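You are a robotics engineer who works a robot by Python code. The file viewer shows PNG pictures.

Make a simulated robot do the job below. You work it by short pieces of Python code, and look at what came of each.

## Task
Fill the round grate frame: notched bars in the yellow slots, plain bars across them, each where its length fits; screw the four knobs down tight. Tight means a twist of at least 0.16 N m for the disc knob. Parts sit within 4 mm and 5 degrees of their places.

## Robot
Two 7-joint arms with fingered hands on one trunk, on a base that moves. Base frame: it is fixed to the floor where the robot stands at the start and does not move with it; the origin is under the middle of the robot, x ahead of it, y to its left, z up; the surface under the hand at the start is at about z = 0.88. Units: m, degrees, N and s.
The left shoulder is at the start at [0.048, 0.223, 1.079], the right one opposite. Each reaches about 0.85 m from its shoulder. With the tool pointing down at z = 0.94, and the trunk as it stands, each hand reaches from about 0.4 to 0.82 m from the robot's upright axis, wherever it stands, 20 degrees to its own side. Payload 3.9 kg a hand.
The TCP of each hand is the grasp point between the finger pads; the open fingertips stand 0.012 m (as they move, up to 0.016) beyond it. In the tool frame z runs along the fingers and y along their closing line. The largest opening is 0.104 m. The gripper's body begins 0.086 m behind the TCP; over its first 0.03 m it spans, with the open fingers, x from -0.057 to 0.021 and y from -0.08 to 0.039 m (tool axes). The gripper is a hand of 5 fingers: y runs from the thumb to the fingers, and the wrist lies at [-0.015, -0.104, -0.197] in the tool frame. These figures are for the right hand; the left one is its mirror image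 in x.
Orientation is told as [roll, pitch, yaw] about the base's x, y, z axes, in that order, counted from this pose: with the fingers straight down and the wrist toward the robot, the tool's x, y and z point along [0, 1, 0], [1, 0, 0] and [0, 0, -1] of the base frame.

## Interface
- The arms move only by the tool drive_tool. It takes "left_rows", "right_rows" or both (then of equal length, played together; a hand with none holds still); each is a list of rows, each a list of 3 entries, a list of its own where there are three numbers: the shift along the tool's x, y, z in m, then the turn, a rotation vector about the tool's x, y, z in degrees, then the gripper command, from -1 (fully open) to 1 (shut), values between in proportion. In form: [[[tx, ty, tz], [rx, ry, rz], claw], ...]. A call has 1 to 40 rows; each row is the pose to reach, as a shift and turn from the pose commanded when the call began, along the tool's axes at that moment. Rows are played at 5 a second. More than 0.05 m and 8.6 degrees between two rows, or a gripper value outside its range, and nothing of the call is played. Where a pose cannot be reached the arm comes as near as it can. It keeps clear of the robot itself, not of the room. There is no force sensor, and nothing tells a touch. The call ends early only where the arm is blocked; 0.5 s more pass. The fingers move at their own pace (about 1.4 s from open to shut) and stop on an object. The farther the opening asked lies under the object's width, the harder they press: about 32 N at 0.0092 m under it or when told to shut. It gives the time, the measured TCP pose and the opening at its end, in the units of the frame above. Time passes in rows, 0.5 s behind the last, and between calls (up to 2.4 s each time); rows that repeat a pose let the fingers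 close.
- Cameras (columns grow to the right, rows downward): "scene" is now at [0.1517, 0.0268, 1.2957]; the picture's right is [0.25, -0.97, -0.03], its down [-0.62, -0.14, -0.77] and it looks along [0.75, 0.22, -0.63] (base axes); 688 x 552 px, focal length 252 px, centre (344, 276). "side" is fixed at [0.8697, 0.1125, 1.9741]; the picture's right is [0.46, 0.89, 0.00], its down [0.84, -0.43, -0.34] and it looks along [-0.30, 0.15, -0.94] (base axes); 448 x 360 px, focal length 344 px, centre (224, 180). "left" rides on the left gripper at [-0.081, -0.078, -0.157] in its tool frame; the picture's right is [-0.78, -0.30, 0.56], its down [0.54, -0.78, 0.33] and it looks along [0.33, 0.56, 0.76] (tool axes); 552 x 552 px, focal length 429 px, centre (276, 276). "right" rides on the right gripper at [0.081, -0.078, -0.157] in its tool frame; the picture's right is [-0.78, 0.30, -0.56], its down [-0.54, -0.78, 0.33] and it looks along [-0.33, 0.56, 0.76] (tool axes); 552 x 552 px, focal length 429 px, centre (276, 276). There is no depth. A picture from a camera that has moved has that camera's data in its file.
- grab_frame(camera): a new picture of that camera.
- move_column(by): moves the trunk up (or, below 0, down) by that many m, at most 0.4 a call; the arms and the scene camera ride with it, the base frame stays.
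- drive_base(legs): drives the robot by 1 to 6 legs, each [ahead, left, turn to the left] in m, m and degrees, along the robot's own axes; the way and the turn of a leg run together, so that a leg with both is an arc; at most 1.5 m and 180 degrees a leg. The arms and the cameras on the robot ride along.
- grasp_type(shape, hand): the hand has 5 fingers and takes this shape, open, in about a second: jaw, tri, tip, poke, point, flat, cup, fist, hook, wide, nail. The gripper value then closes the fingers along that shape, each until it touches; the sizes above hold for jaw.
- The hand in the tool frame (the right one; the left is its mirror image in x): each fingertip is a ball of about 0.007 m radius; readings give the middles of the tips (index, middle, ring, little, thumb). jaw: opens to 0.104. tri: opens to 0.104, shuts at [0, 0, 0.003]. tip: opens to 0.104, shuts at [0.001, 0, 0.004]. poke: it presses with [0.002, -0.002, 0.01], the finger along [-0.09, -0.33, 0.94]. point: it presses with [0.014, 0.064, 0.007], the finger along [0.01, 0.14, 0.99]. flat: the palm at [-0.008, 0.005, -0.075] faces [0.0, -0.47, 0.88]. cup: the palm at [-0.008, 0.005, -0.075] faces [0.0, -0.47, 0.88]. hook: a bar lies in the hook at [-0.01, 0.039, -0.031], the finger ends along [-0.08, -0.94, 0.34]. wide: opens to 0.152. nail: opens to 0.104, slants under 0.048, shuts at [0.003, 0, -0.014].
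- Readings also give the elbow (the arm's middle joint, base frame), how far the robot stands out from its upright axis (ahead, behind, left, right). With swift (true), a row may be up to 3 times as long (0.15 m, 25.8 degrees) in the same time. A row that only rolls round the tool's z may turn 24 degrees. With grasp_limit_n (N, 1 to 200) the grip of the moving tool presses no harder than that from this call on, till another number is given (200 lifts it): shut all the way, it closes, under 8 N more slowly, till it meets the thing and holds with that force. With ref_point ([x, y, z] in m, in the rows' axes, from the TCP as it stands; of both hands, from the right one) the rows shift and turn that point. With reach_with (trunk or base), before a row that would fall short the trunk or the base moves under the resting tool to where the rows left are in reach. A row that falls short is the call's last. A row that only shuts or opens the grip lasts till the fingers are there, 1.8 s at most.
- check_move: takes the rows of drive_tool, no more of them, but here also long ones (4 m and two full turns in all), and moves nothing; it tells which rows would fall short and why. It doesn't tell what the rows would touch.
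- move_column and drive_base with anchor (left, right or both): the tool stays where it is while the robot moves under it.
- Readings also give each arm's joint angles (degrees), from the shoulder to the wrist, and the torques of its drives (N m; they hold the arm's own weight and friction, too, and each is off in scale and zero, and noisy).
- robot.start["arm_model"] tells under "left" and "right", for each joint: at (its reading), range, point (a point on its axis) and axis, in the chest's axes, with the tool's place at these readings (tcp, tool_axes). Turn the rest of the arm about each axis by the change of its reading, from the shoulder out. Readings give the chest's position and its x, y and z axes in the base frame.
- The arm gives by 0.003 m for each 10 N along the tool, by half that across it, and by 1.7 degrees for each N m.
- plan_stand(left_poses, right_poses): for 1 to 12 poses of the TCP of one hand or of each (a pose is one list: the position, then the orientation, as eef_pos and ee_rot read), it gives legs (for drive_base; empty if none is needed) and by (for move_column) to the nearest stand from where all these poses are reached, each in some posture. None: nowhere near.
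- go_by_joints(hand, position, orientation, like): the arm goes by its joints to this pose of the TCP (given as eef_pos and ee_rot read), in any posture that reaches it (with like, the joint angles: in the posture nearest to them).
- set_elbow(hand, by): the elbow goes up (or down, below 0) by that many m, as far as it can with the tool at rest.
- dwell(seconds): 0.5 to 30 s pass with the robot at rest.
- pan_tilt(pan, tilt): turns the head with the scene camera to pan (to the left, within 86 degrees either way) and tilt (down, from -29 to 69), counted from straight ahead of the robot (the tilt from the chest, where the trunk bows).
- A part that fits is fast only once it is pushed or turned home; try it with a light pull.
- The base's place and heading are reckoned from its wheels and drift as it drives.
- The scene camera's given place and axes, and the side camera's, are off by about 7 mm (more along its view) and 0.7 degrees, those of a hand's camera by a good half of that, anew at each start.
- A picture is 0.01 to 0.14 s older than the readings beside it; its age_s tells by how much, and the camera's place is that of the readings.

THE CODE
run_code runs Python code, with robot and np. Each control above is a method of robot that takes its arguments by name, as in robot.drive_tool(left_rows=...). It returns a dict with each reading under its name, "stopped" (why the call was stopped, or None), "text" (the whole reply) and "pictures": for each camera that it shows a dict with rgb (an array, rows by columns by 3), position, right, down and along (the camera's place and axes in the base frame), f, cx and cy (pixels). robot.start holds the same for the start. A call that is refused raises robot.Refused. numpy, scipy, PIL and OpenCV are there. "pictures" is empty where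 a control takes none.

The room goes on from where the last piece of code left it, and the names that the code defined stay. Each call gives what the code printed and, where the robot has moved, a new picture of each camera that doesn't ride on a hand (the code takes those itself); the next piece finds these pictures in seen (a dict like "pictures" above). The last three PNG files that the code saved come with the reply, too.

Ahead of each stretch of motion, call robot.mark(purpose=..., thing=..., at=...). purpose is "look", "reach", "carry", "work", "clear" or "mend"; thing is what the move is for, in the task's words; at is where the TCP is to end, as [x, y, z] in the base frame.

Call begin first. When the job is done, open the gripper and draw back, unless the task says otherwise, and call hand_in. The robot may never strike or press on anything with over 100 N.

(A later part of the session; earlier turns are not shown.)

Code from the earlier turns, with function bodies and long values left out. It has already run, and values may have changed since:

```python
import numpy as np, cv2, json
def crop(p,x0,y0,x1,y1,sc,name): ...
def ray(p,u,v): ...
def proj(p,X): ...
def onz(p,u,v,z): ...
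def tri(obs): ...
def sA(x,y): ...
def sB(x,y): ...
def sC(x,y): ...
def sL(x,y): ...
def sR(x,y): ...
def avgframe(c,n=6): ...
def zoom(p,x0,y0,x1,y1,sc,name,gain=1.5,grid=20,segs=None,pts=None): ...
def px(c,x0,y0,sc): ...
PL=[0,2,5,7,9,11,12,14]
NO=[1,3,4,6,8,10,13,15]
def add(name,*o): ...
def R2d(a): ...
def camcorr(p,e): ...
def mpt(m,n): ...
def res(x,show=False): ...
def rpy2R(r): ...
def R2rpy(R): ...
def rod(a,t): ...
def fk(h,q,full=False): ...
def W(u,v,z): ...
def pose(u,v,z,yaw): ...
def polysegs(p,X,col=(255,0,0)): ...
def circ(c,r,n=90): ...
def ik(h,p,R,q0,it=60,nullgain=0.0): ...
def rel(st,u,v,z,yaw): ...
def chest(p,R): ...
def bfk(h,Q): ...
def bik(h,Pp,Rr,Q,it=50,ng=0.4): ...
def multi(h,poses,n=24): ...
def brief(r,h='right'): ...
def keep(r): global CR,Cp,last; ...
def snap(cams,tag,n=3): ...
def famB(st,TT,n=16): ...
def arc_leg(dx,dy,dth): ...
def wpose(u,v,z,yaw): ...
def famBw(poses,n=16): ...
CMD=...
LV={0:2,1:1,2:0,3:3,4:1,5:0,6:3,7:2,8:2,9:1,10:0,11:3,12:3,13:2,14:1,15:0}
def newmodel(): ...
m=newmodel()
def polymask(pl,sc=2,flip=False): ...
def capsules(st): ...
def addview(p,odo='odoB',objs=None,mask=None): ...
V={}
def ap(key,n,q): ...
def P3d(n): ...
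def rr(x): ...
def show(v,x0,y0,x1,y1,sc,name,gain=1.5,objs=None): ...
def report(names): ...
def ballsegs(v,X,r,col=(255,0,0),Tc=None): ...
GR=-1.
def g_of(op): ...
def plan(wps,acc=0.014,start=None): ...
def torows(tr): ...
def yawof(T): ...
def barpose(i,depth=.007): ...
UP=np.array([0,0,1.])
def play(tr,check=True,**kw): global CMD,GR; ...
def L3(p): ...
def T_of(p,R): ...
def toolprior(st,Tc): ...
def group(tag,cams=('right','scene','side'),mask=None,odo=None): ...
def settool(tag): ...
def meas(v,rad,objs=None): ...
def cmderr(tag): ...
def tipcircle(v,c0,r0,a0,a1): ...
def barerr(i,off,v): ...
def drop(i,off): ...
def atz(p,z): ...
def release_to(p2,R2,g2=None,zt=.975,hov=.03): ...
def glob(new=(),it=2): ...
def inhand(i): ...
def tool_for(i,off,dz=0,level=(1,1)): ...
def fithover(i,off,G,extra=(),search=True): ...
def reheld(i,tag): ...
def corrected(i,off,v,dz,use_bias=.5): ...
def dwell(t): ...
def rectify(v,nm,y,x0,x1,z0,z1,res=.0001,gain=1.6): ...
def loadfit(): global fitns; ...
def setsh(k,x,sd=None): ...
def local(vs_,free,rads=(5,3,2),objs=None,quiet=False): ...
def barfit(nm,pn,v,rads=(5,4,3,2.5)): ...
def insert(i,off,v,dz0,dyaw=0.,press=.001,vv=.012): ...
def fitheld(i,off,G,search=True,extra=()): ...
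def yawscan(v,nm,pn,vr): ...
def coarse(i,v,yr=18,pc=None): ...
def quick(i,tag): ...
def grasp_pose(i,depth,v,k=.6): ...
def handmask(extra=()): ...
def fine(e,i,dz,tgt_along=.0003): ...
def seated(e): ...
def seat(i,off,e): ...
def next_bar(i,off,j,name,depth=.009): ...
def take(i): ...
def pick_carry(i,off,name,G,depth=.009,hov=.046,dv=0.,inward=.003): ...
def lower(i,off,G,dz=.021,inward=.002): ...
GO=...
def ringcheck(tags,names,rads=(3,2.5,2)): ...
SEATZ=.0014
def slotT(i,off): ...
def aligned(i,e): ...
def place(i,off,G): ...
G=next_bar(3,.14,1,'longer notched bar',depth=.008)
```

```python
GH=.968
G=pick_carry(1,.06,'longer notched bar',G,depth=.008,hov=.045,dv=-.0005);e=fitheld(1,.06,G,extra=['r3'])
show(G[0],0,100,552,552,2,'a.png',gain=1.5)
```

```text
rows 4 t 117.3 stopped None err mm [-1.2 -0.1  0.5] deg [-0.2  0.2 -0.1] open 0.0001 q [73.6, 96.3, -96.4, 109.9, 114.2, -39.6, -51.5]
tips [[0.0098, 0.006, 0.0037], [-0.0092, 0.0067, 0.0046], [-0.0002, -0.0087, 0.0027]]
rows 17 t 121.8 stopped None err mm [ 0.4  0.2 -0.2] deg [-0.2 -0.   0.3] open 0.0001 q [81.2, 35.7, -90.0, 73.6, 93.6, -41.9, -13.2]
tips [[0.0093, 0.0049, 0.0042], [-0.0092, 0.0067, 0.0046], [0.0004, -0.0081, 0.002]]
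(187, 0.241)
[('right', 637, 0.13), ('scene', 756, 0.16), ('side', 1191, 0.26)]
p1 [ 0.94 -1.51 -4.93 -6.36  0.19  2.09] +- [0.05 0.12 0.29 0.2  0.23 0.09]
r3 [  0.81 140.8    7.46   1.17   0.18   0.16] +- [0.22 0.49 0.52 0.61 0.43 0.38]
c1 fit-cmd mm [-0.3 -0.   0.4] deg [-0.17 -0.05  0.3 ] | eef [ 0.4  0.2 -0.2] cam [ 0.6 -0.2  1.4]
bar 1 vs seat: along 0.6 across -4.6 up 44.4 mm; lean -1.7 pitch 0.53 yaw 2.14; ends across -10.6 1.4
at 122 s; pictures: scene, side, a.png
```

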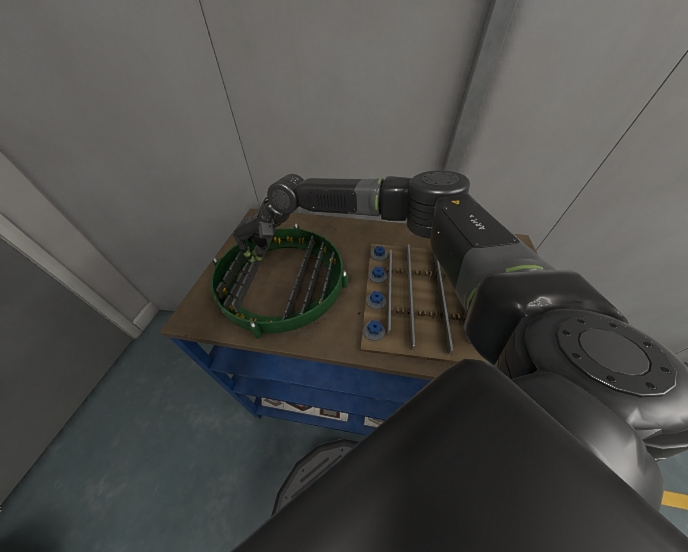

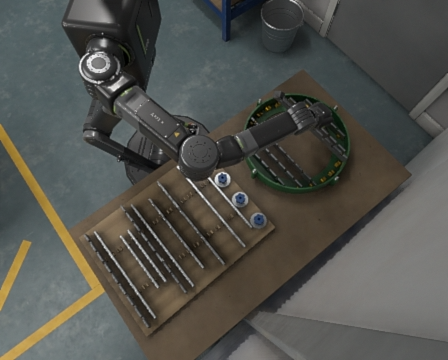

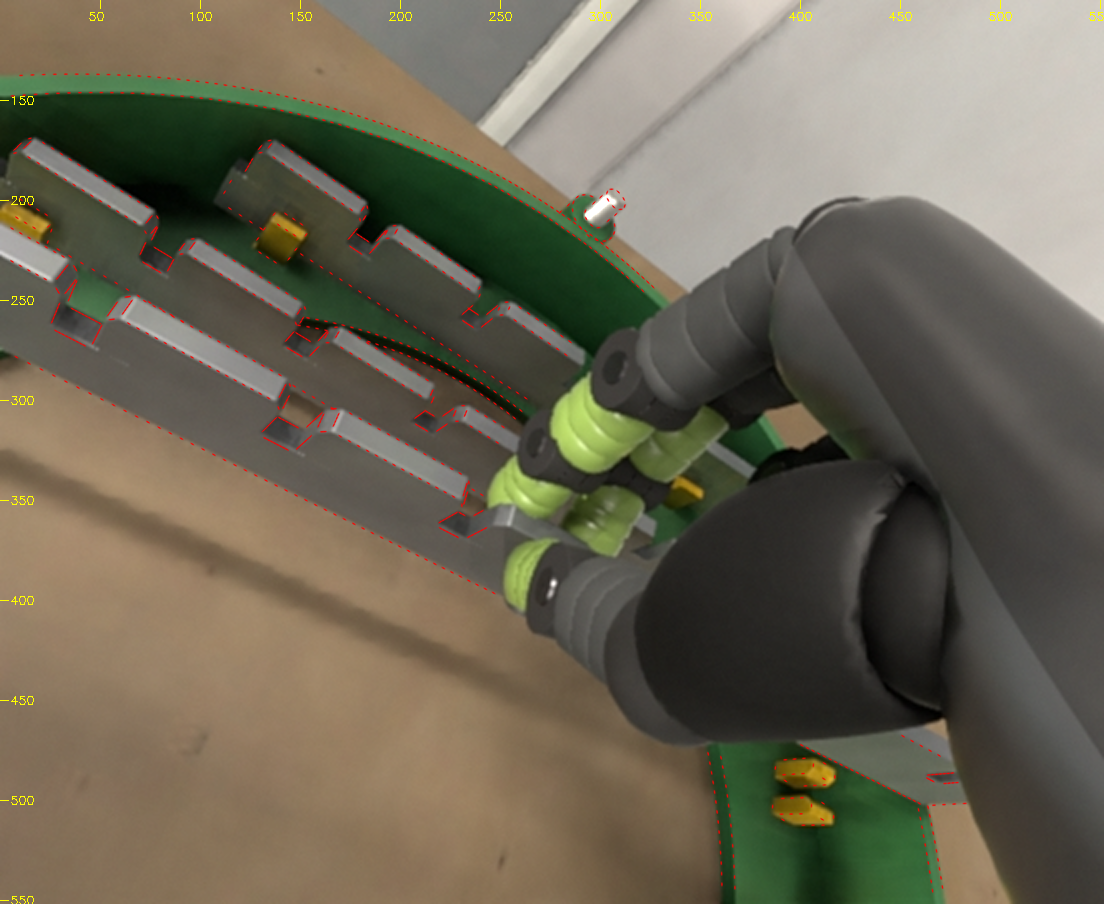

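```python
def release_to(p2,R2,g2=None,zt=.975,hov=.03,fix=None):
    p,R=CMD;g2=GO if g2 is None else g2;tr=[]
    if fix is not None:p=p+fix;tr+=[(p,R,GR)]
    tr+=[(p,R,GO)]
    tr+=plan([dict(p=p+UP*.022,v=.014,b=0),dict(p=atz(p,zt+.005),v=.03),dict(p=atz(p2,zt+.005),R=R2,g=g2),dict(p=p2+UP*hov,v=.02)],start=(p,R,GO))
    return tr
def next_bar(i,off,j,name,depth=.008):
    e=toe(np.linalg.inv(slotT(i,off))@m.pose(f'h{i}',V[f's{i}','right']));d=.0003-e[0]
    fix=slotT(i,off)[:3,:3]@[d,0,0] if abs(d)>.001 and i in NO else None
    p2,R2_=barpose(j,depth);robot.mark(purpose='reach',thing=name,at=L3(p2))
    r=play(release_to(p2,R2_,fix=fix));drop(i,off);G=group(f'h{j}');local(G,[f'b{j}'],rads=(3,2));cmderr(f'h{j}');report([f'b{j}']);return G
G=place(1,.06,G);G=next_bar(1,.06,10,'long notched bar');print(last['right_fingertips'])
```

```text
rows 5 t 123.2 stopped None err mm [-0.5  0.2 -0.2] deg [-0.3  0.1 -0.1] open 0.0001 q [78.7, 35.4, -90.8, 73.9, 89.4, -37.2, -9.3]
(185, 0.245)
[('right', 663, 0.18), ('scene', 703, 0.16), ('side', 1205, 0.26)]
p1 [ 1.33 -1.68 -4.75 -6.66 -0.99  2.06] +- [0.05 0.11 0.25 0.21 0.15 0.06]
d1 fit-cmd mm [-0.4  0.7  0. ] deg [-0.21  0.06  0.03] | eef [-0.5  0.2 -0.2] cam [-0.   1.7  0.5]
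bar 1 vs seat: along 0.7 across 0.3 up 21.2 mm; lean -0.4 pitch -1.07 yaw -0.28; ends across 1.1 -0.5
tips [[0.0075, 0.0049, 0.0061], [-0.0092, 0.0067, 0.0046], [-0.0011, -0.008, 0.0012]]
rows 4 t 124.3 stopped None err mm [0.9 0.  0.7] deg [-0.3  0.1 -0.3] open 0.0001 q [77.0, 34.7, -91.9, 72.3, 89.9, -34.8, -10.6]
(183, 0.168)
[('right', 702, 0.18), ('scene', 666, 0.16), ('side', 1234, 0.26)]
p1 [ 1.35 -1.67 -4.88 -6.75 -0.46  1.95] +- [0.08 0.19 0.5  0.19 0.48 0.18]
s1 fit-cmd mm [-0.2  0.4  0.8] deg [-0.29  0.09 -0.23] | eef [0.9 0.  0.7] cam [0.4 1.4 1.2]
bar 1 vs seat: along 0.3 across -0.3 up -0.1 mm; lean -0.6 pitch -0.49 yaw -0.37; ends across 0.7 -1.4
[18.05, 0.72, 11.65, 0.48, 0.08, 1.18, -0.02]
rows 23 t 131.0 stopped None err mm [-0.9 -0.5 -1.2] deg [ 0.1 -0.1 -0.2] open 0.0149 q [86.3, 120.8, -104.5, 90.9, 131.2, -68.3, -91.7]
[('right', 1769, 0.31), ('scene', 1170, 0.14), ('side', 1234, 0.25)]
h10 fit-cmd mm [ 0.2  0.5 -0.1] deg [ 0.05 -0.05 -0.15] | eef [-0.9 -0.5 -1.2] cam [ 0.3  1.3 -0.7]
b10 [ -5.08 -69.     0.    -0.49   0.    -0.02] +- [0.12 0.09 0.   0.18 0.   0.02]
[[0.0081, 0.0135, 0.0032], [-0.0089, 0.0147, 0.0048], [-0.0255, -0.0074, -0.056], [-0.0373, -0.0079, -0.0619], [0.0003, -0.0156, 0.0031]]
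at 131 s; pictures: scene, side, a.png
```

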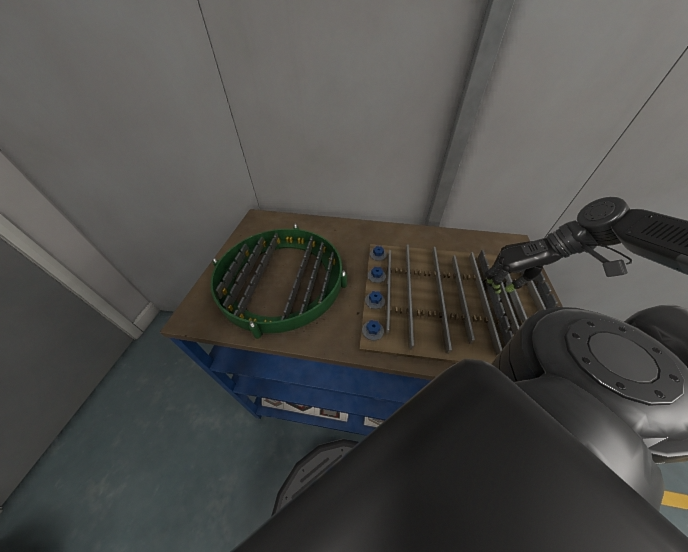

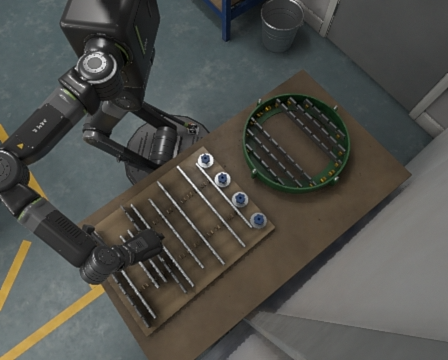

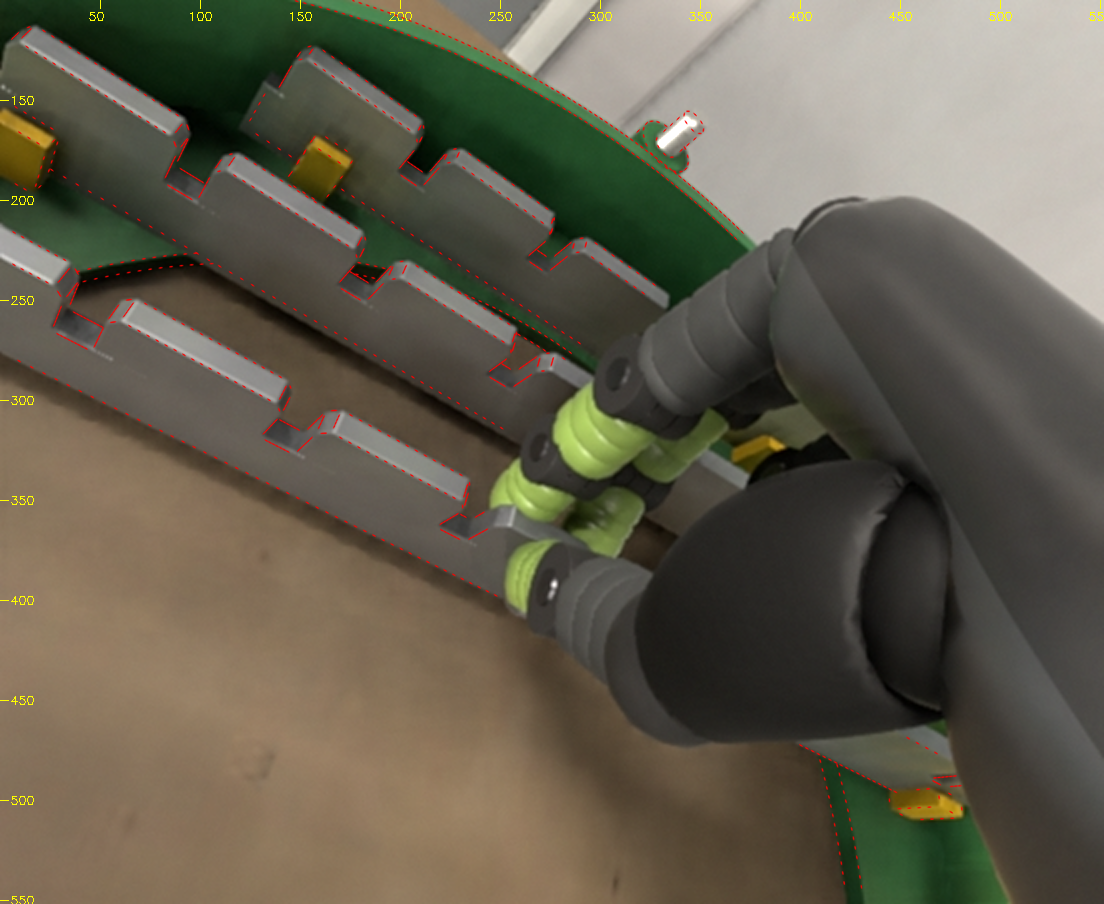

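```python
show(V['start','right'],120,190,280,520,4,'a.png',gain=1.5,objs=['b10']);show(V['start','scene'],390,230,530,360,7,'b.png',gain=1.8,objs=['b10','b15'])
```

```text
at 131 s; pictures: a.png, b.png
```

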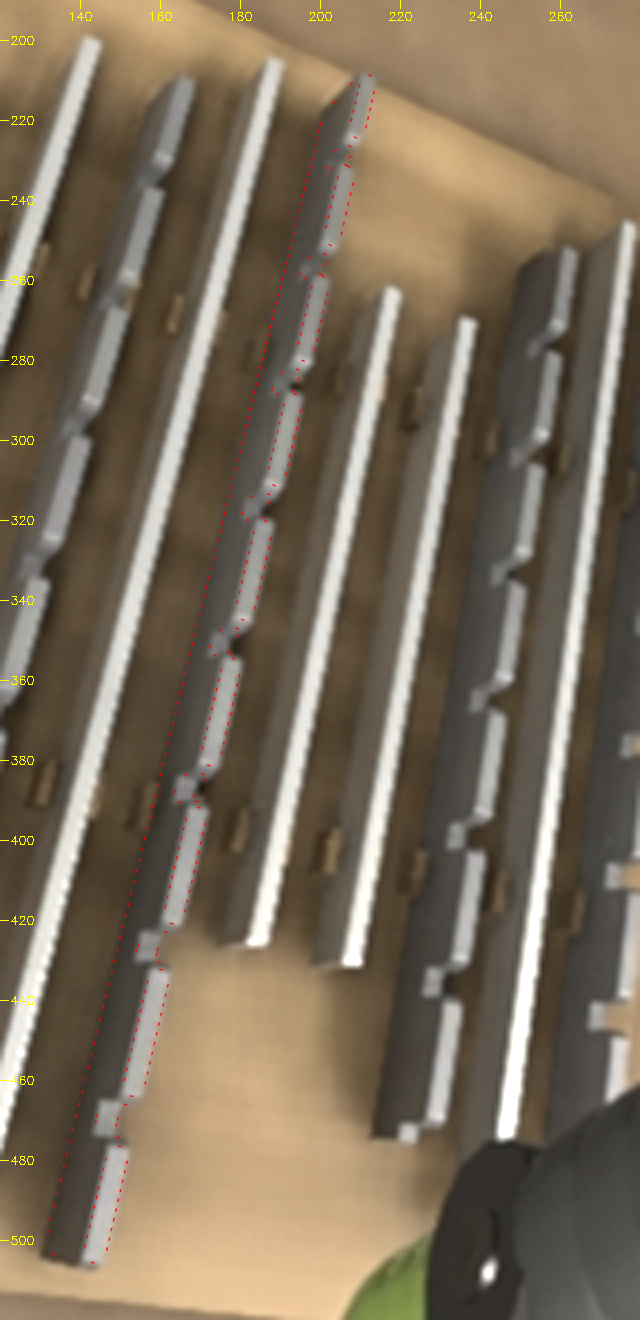

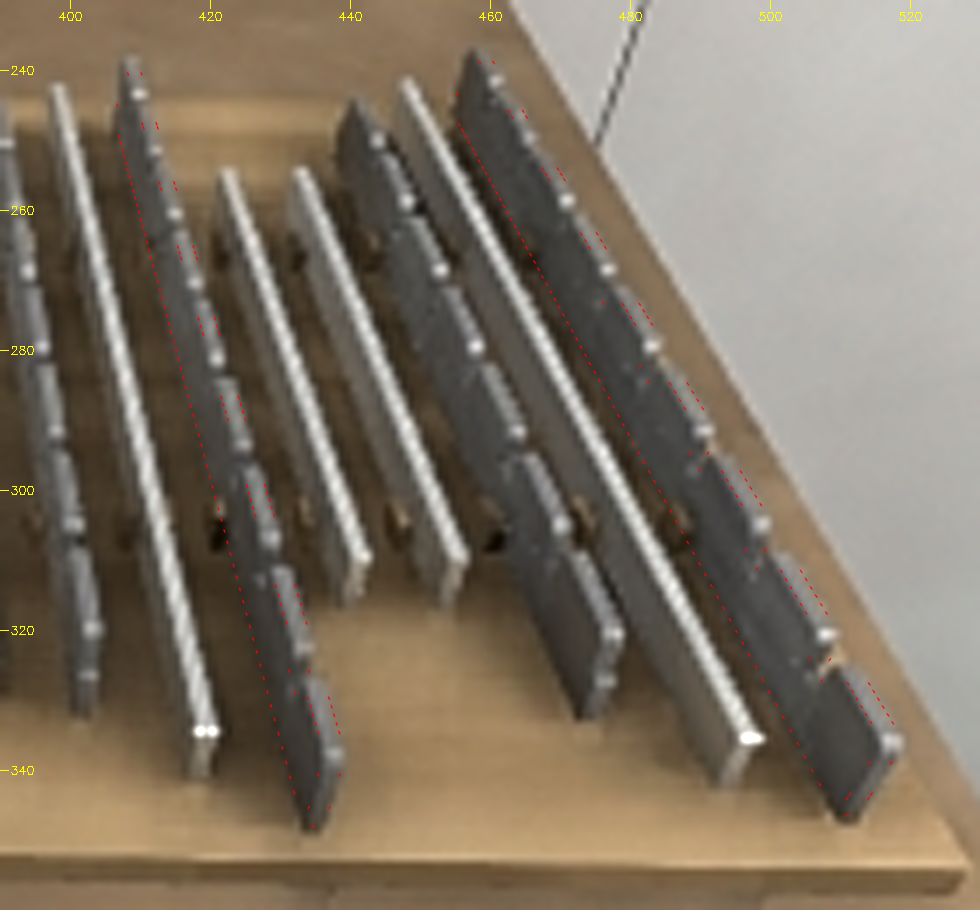

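```python
GH=.975
G=pick_carry(10,.02,'long notched bar',G,depth=.008,hov=.045,dv=0,inward=0);e=fitheld(10,.02,G,extra=['r1'])
show(G[0],0,100,552,552,2,'a.png',gain=1.5)
```

```text
rows 4 t 133.3 stopped None err mm [ 0.8 -1.2 -1.1] deg [ 0.2 -0.2 -0.2] open 0.0002 q [88.2, 119.1, -110.7, 88.8, 132.3, -65.0, -95.3]
tips [[0.0085, 0.0071, 0.0039], [-0.0072, 0.0069, 0.003], [-0.0001, -0.0065, 0.002]]
rows 22 t 138.9 stopped None err mm [ 1.8 -1.   1.7] deg [-0.1  0.2 -0. ] open 0.0001 q [80.0, 42.4, -88.9, 81.2, 91.8, -41.9, -11.8]
tips [[0.0086, 0.0072, 0.0043], [-0.0078, 0.0058, 0.0031], [0.0, -0.0075, 0.0023]]
(185, 0.257)
[('right', 771, 0.16), ('scene', 775, 0.17), ('side', 1140, 0.26)]
p10 [-0.29 -1.09 -2.81 -5.72  2.57 -3.27] +- [0.85 0.29 0.69 0.21 0.18 0.08]
r1 [ 0.15 60.85  6.31  0.28 -0.19 -0.18] +- [0.24 0.76 0.83 1.16 0.5  0.33]
c10 fit-cmd mm [0.4 0.1 1. ] deg [0.02 0.08 0.05] | eef [ 1.8 -1.   1.7] cam [1.4 0.4 2. ]
bar 10 vs seat: along -1.4 across -1.0 up 47.2 mm; lean -0.9 pitch 3.43 yaw -3.25; ends across 8.7 -10.6
at 139 s; pictures: scene, side, a.png
```

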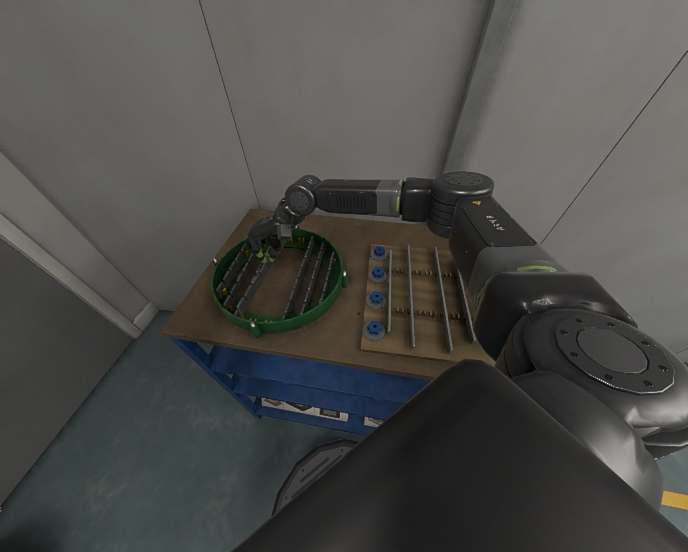

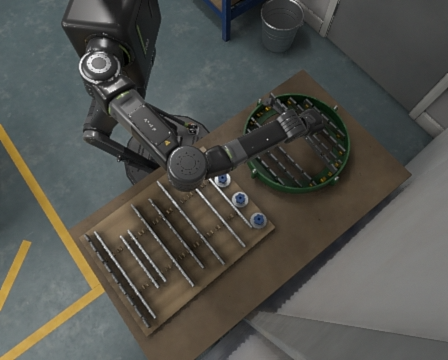

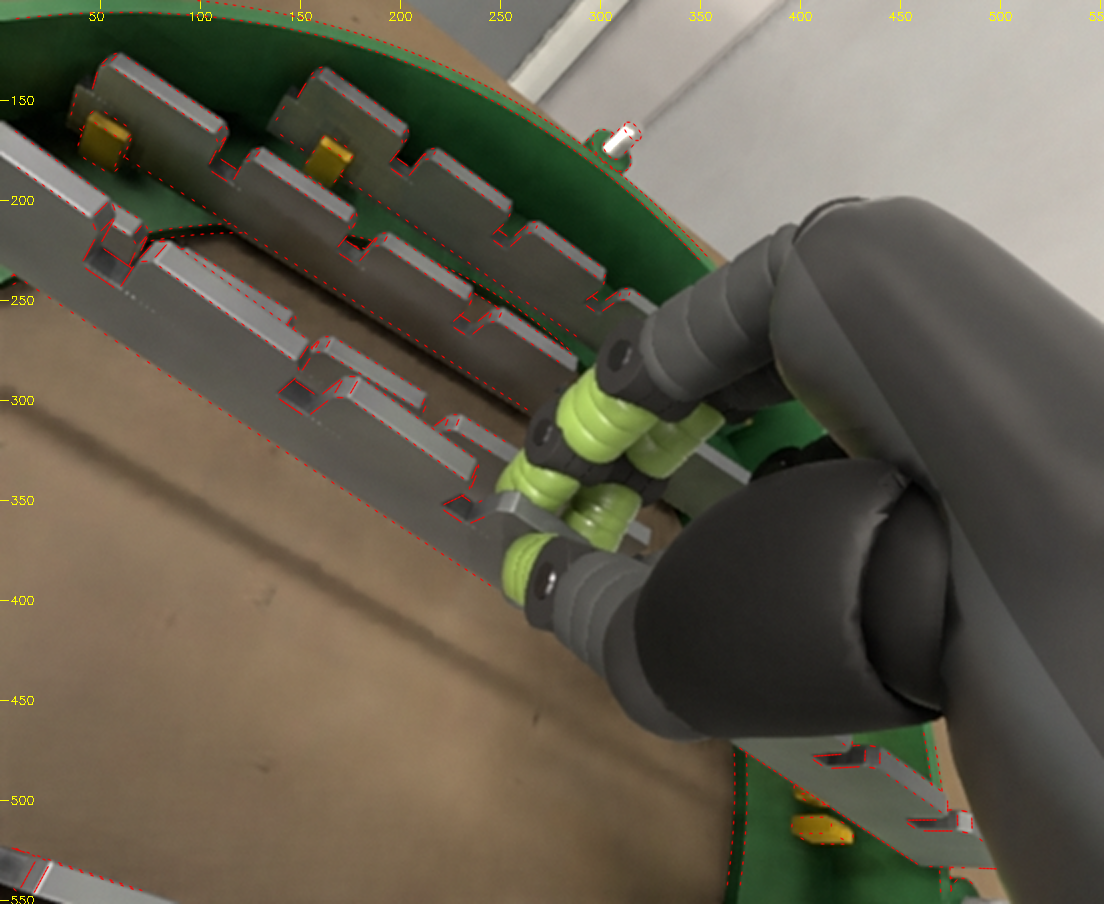

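```python
s_=open('fit.py').read()
s_=s_.replace("    if kind=='tray':","            if j>-4:E.append((V3(t0+.00035*ONE,-th,h),V3(t0+.00035*ONE,th,h),4))\n    if kind=='tray':")
s_=s_.replace("                if o['fl'][i]==3 and (a in(2,3))==(b in(2,3)):continue\n","                if o['fl'][i]==4:\n                    if v['cam']=='right':w[i]=.33;wt[i]=1.\n                    continue\n                if o['fl'][i]==3 and (a in(2,3))==(b in(2,3)):continue\n")
s_=s_.replace("            g=(pf[:,4:]-pf[:,:-4]);","            rg=o['fl'][k]==4\n            if rg.any():\n                q=np.pad(pf[rg],((0,0),(8,8)),mode='edge');pf[rg]=np.cumsum(q[:,8:-8]-np.maximum(q[:,:-16],q[:,16:])-3,1)*.25\n            g=(pf[:,4:]-pf[:,:-4]);")
open('fit.py','w').write(s_);loadfit()
e=fitheld(10,.02,G,search=False)
for t,nm,pn in(('c8','h8_b','p8_b'),('c4','h4_b','p4_b')):
    a=m.val[pn].copy();barfit(nm,pn,V[t,'right']);print(t,np.round(a*[1e3,1e3,1e3,1,1,1],2),np.round(m.val[pn]*[1e3,1e3,1e3,1,1,1],2))
show(G[0],0,150,300,400,4,'a.png',gain=1.5,objs=['h10'])
```

```text
(194, 0.262)
[('right', 790, 0.16), ('scene', 775, 0.17), ('side', 1140, 0.26)]
p10 [-0.28 -0.82 -3.33 -5.82  2.34 -3.37] +- [0.09 0.16 0.32 0.18 0.13 0.06]
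c10 fit-cmd mm [0.4 0.1 1. ] deg [0.01 0.09 0.07] | eef [ 1.8 -1.   1.7] cam [1.4 0.4 2. ]
bar 10 vs seat: along -1.3 across -0.7 up 46.7 mm; lean -1.0 pitch 3.23 yaw -3.35; ends across 9.3 -10.6
c8 [-0.09 -0.32 -4.5  -5.08 -0.61  0.12] [-0.04 -0.41 -4.32 -5.02 -0.49  0.16]
c4 [-1.1  -1.27 -6.99 -2.99  1.41 -0.02] [-1.07 -1.25 -7.05 -2.83  1.41 -0.04]
at 139 s; pictures: a.png
```

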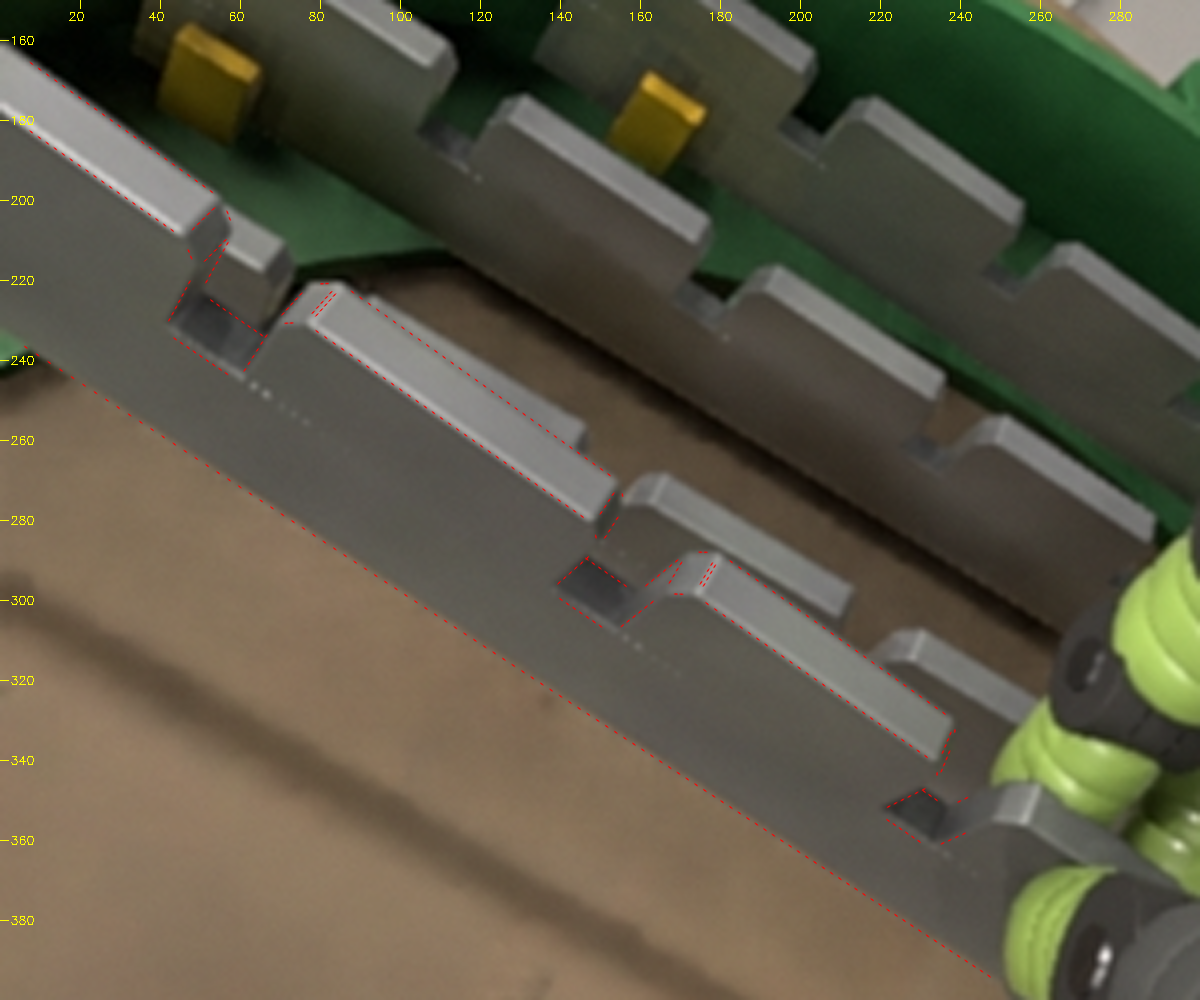

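```python
def lower(i,off,G,dz=.021,inward=.002,acc=.008):
    p,R=corrected(i,off,G[0],0);Rs=slotT(i,off)[:3,:3];sg=-np.sign(off)
    z0=CMD[0][2]-p[2]
    r=play(plan([dict(p=p+UP*min(z0,.042)+Rs@[0,sg*inward,0],R=R,v=.007,b=.002),dict(p=p+UP*.033+Rs@[0,sg*inward,0],v=.009,b=.004),dict(p=p+UP*dz,v=.009)],acc=acc))
    reheld(i,'b');G=group(f'd{i}');e=fitheld(i,off,G);print('tips',[r['right_fingertips'][j] for j in(0,1,4)]);return G,e
G,e=lower(10,.02,G,dz=.022,inward=0,acc=.005)
```

```text
rows 7 t 140.7 stopped None err mm [ 1.6 -0.2  0.5] deg [-0.2  0.3 -0.1] open 0.0001 q [77.2, 42.1, -88.9, 80.8, 90.1, -38.8, -16.4]
(240, 0.227)
[('right', 974, 0.2), ('scene', 738, 0.17), ('side', 1160, 0.26)]
p10 [-0.22 -0.75 -3.48 -5.63  2.52 -3.04] +- [0.06 0.11 0.23 0.16 0.09 0.05]
d10 fit-cmd mm [0.6 0.3 0.6] deg [-0.09  0.18 -0.13] | eef [ 1.6 -0.2  0.5] cam [ 0.7 -0.6  1. ]
bar 10 vs seat: along 0.4 across 0.3 up 22.4 mm; lean 0.1 pitch 0.30 yaw 0.18; ends across -0.3 0.8
tips [[0.0086, 0.0072, 0.0043], [-0.0078, 0.0058, 0.0031], [0.0004, -0.0071, 0.0021]]
at 141 s; pictures: scene, side
```

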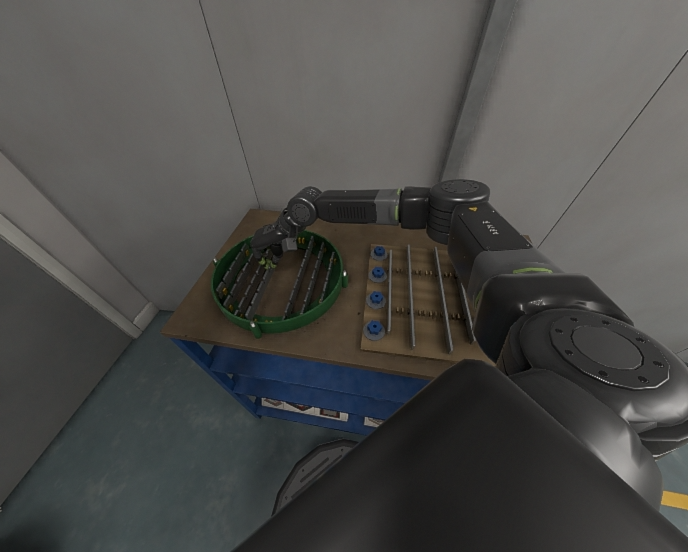

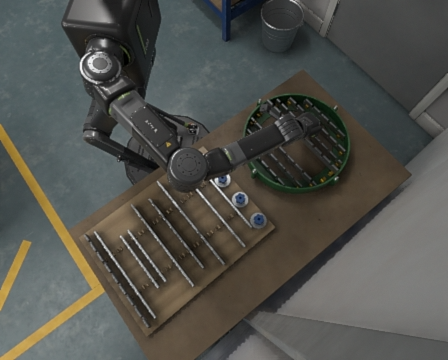

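```python
G,e=seat(10,.02,e);show(G[0],0,100,552,552,2,'a.png',gain=1.5)
if seated(e):G=next_bar(10,.02,15,'long notched bar');print(last['right_fingertips'])
```

```text
rows 4 t 141.7 stopped None err mm [ 0.  -0.9  0.2] deg [-0.2  0.3  0. ] open 0.0001 q [75.4, 41.4, -90.2, 79.4, 90.2, -36.1, -17.6]
(247, 0.233)
[('right', 1056, 0.24), ('scene', 723, 0.15), ('side', 1186, 0.26)]
p10 [ 0.29 -1.03 -3.45 -6.18  1.98 -3.31] +- [0.05 0.1  0.2  0.16 0.09 0.04]
s10 fit-cmd mm [0.  0.  0.8] deg [0.01 0.24 0.01] | eef [ 0.  -0.9  0.2] cam [0.  0.3 2.5]
bar 10 vs seat: along 0.4 across -0.5 up -0.4 mm; lean -0.3 pitch -0.18 yaw -0.14; ends across -0.1 -0.9
[16.77, 2.53, 11.09, 0.48, 0.04, 0.9, 0.02]
rows 25 t 148.2 stopped None err mm [ 0.5 -2.8  1.3] deg [ 0.2 -0.1 -0. ] open 0.0144 q [87.3, 116.7, -108.3, 58.6, 137.7, -86.6, -114.3]
[('right', 1438, 0.29), ('scene', 1312, 0.13), ('side', 1370, 0.25)]
h15 fit-cmd mm [ 1.1 -2.9  0.4] deg [0.13 0.03 0.11] | eef [ 0.5 -2.8  1.3] cam [ 0.9 -2.3  1.3]
b15 [   0.79 -206.7     0.     -0.48    0.     -0.05] +- [0.15 0.1  0.   0.19 0.   0.03]
[[0.0082, 0.0136, 0.0037], [-0.0091, 0.0121, 0.004], [-0.0248, -0.0071, -0.0557], [-0.0364, -0.0094, -0.0609], [0.0, -0.0154, 0.0026]]
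at 148 s; pictures: scene, side, a.png
```

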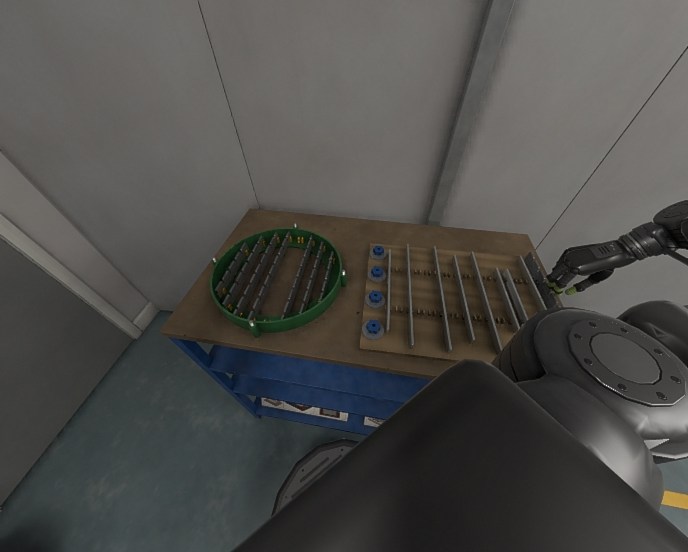

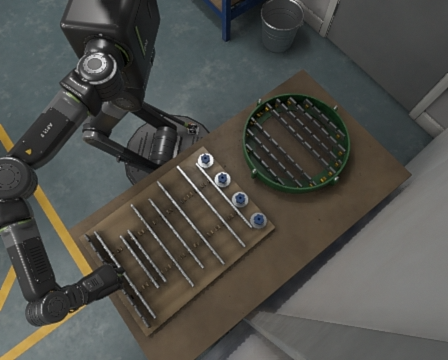

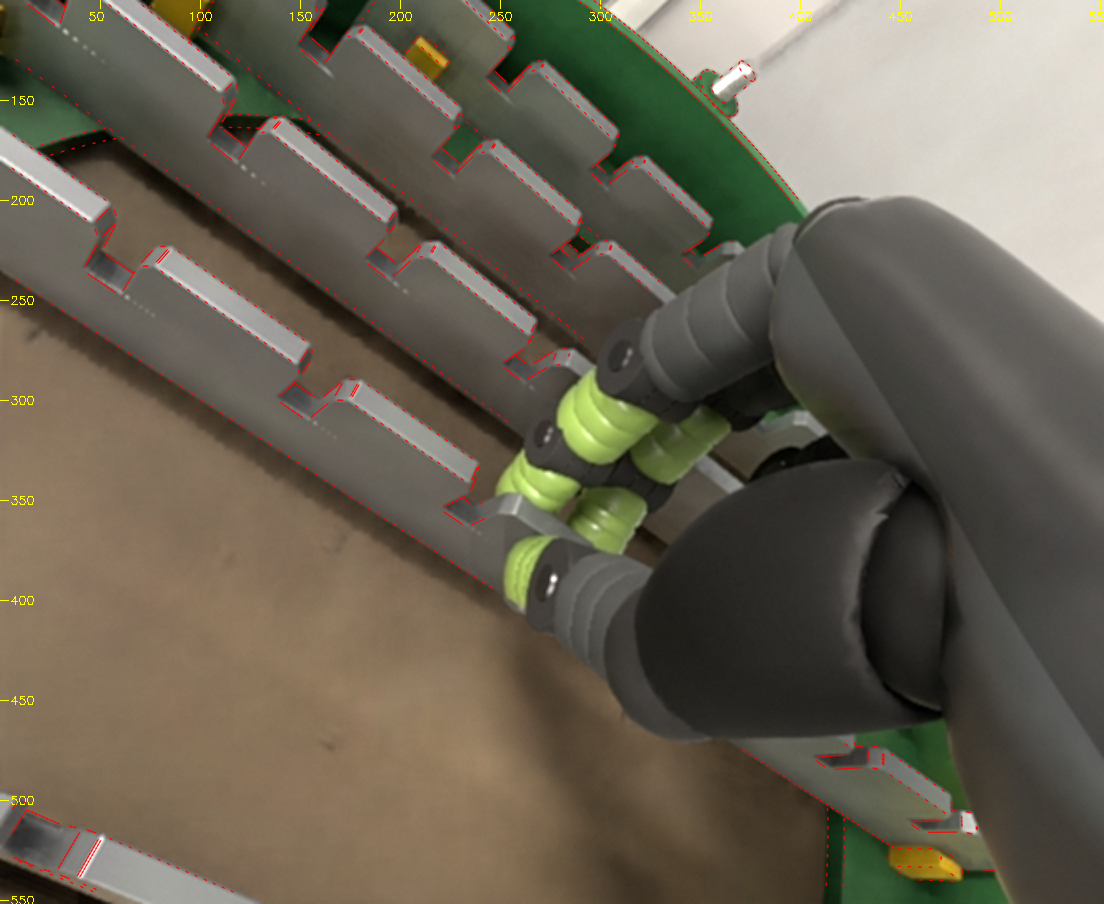

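```python
G=pick_carry(15,-.02,'long notched bar',G,depth=.008,hov=.047,dv=-.0003,inward=0);e=fitheld(15,-.02,G,extra=['r10'])
show(G[0],0,100,552,552,2,'a.png',gain=1.5)
```

```text
rows 4 t 150.7 stopped None err mm [ 0.5 -0.9 -1.6] deg [ 0.3 -0.   0.2] open 0.0 q [91.2, 115.4, -115.5, 57.2, 139.0, -83.8, -116.8]
tips [[0.0067, 0.0067, 0.0039], [-0.0092, 0.0073, 0.0036], [-0.0005, -0.0071, 0.0015]]
rows 24 t 155.9 stopped None err mm [0.6 1.6 2.7] deg [-0.1  0.3  0.2] open 0.0 q [78.0, 49.1, -85.8, 88.2, 90.4, -43.4, -11.5]
tips [[0.0067, 0.0067, 0.0039], [-0.0091, 0.0065, 0.0042], [-0.0009, -0.0067, 0.0019]]
(176, 0.144)
[('right', 1169, 0.2), ('scene', 878, 0.14), ('side', 1072, 0.27)]
p15 [ 0.5  -1.34 -4.28 -6.4  -1.31 -1.17] +- [0.1  0.23 0.54 0.23 0.32 0.14]
r10 [ 0.37 19.84  7.08  0.39 -0.25 -0.17] +- [0.17 0.45 0.6  0.56 0.4  0.25]
c15 fit-cmd mm [-0.9  1.5  2.2] deg [-0.04  0.18  0.25] | eef [0.6 1.6 2.7] cam [-0.7  0.9  3. ]
bar 15 vs seat: along -0.3 across 0.2 up 48.9 mm; lean -1.6 pitch -0.50 yaw -1.28; ends across 4.0 -3.6
at 156 s; pictures: scene, side, a.png
```

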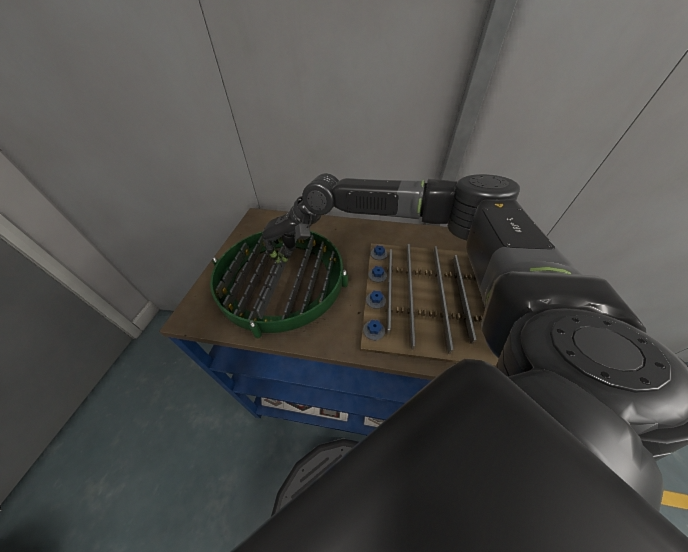

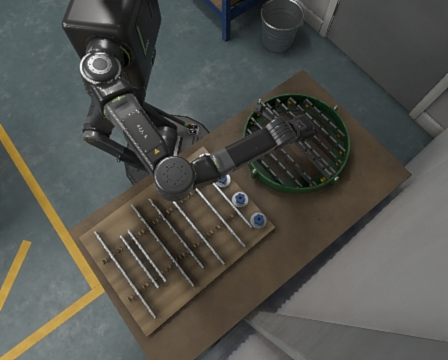

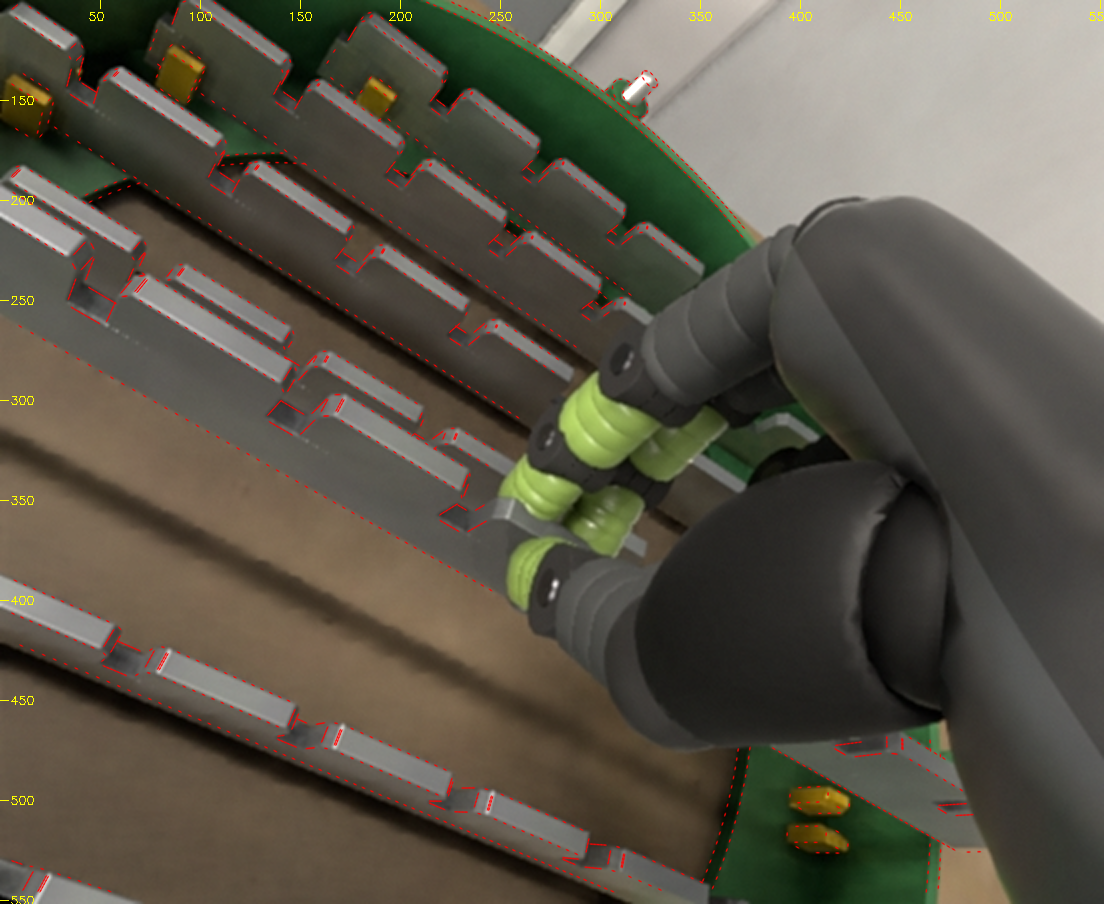

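```python
G=place(15,-.02,G);G=next_bar(15,-.02,7,'mid-length plain bar',depth=.0065);print(last['right_fingertips'])
show(G[1],205,215,370,340,6,'b.png',gain=1.8)
```

```text
rows 5 t 157.3 stopped None err mm [ 0.8 -0.1 -0.2] deg [ 0.  -0.1 -0. ] open 0.0 q [73.8, 49.1, -84.9, 86.6, 92.2, -39.7, -16.9]
(213, 0.269)
[('right', 1329, 0.26), ('scene', 845, 0.15), ('side', 1082, 0.26)]
p15 [ 0.39 -1.35 -4.17 -6.29 -0.94 -1.04] +- [0.06 0.12 0.27 0.18 0.14 0.06]
d15 fit-cmd mm [-0.   0.2  0.2] deg [ 0.09 -0.04  0.07] | eef [ 0.8 -0.1 -0.2] cam [0.  0.6 1.5]
bar 15 vs seat: along 0.2 across -0.5 up 21.4 mm; lean 0.2 pitch 0.21 yaw 0.12; ends across -0.9 -0.2
tips [[0.0067, 0.0067, 0.0039], [-0.0091, 0.0065, 0.0042], [-0.0009, -0.0067, 0.0019]]
rows 4 t 158.3 stopped None err mm [-1.1  1.1  0.3] deg [ 0.  -0.1  0.1] open 0.0 q [71.4, 48.2, -85.0, 85.0, 91.8, -37.8, -18.4]
(215, 0.277)
[('right', 1337, 0.29), ('scene', 794, 0.15), ('side', 1100, 0.26)]
p15 [ 0.33 -1.58 -4.08 -6.89 -1.63 -1.18] +- [0.06 0.21 0.5  0.21 0.37 0.16]
s15 fit-cmd mm [-0.4  0.4  0.5] deg [ 0.16 -0.04  0.16] | eef [-1.1  1.1  0.3] cam [ 0.9 -0.2  1.2]
bar 15 vs seat: along 0.1 across -0.3 up -0.3 mm; lean -0.3 pitch -0.48 yaw -0.10; ends across 0.0 -0.6
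[15.98, 3.35, 11.97, 0.5, 0.13, 1.19, 0.02]
rows 19 t 164.1 stopped None err mm [-1.   2.2  1.1] deg [ 0.   0.  -0.1] open 0.0115 q [75.8, 114.4, -99.9, 100.0, 133.0, -54.8, -83.6]
[('right', 1284, 0.31), ('scene', 1237, 0.14), ('side', 1118, 0.26)]
h7 fit-cmd mm [0.2 1.6 0.5] deg [ 0.16  0.04 -0.21] | eef [-1.   2.2  1.1] cam [-0.5  1.5  1.2]
b7 [-0.11 14.    0.   -0.61  0.    0.04] +- [0.51 0.1  0.   0.28 0.   0.03]
[[0.008, 0.0128, 0.0042], [-0.0086, 0.0128, 0.004], [-0.0245, -0.0064, -0.056], [-0.0354, -0.0081, -0.0614], [0.001, -0.0143, 0.0024]]
at 164 s; pictures: scene, side, a.png, b.png
```

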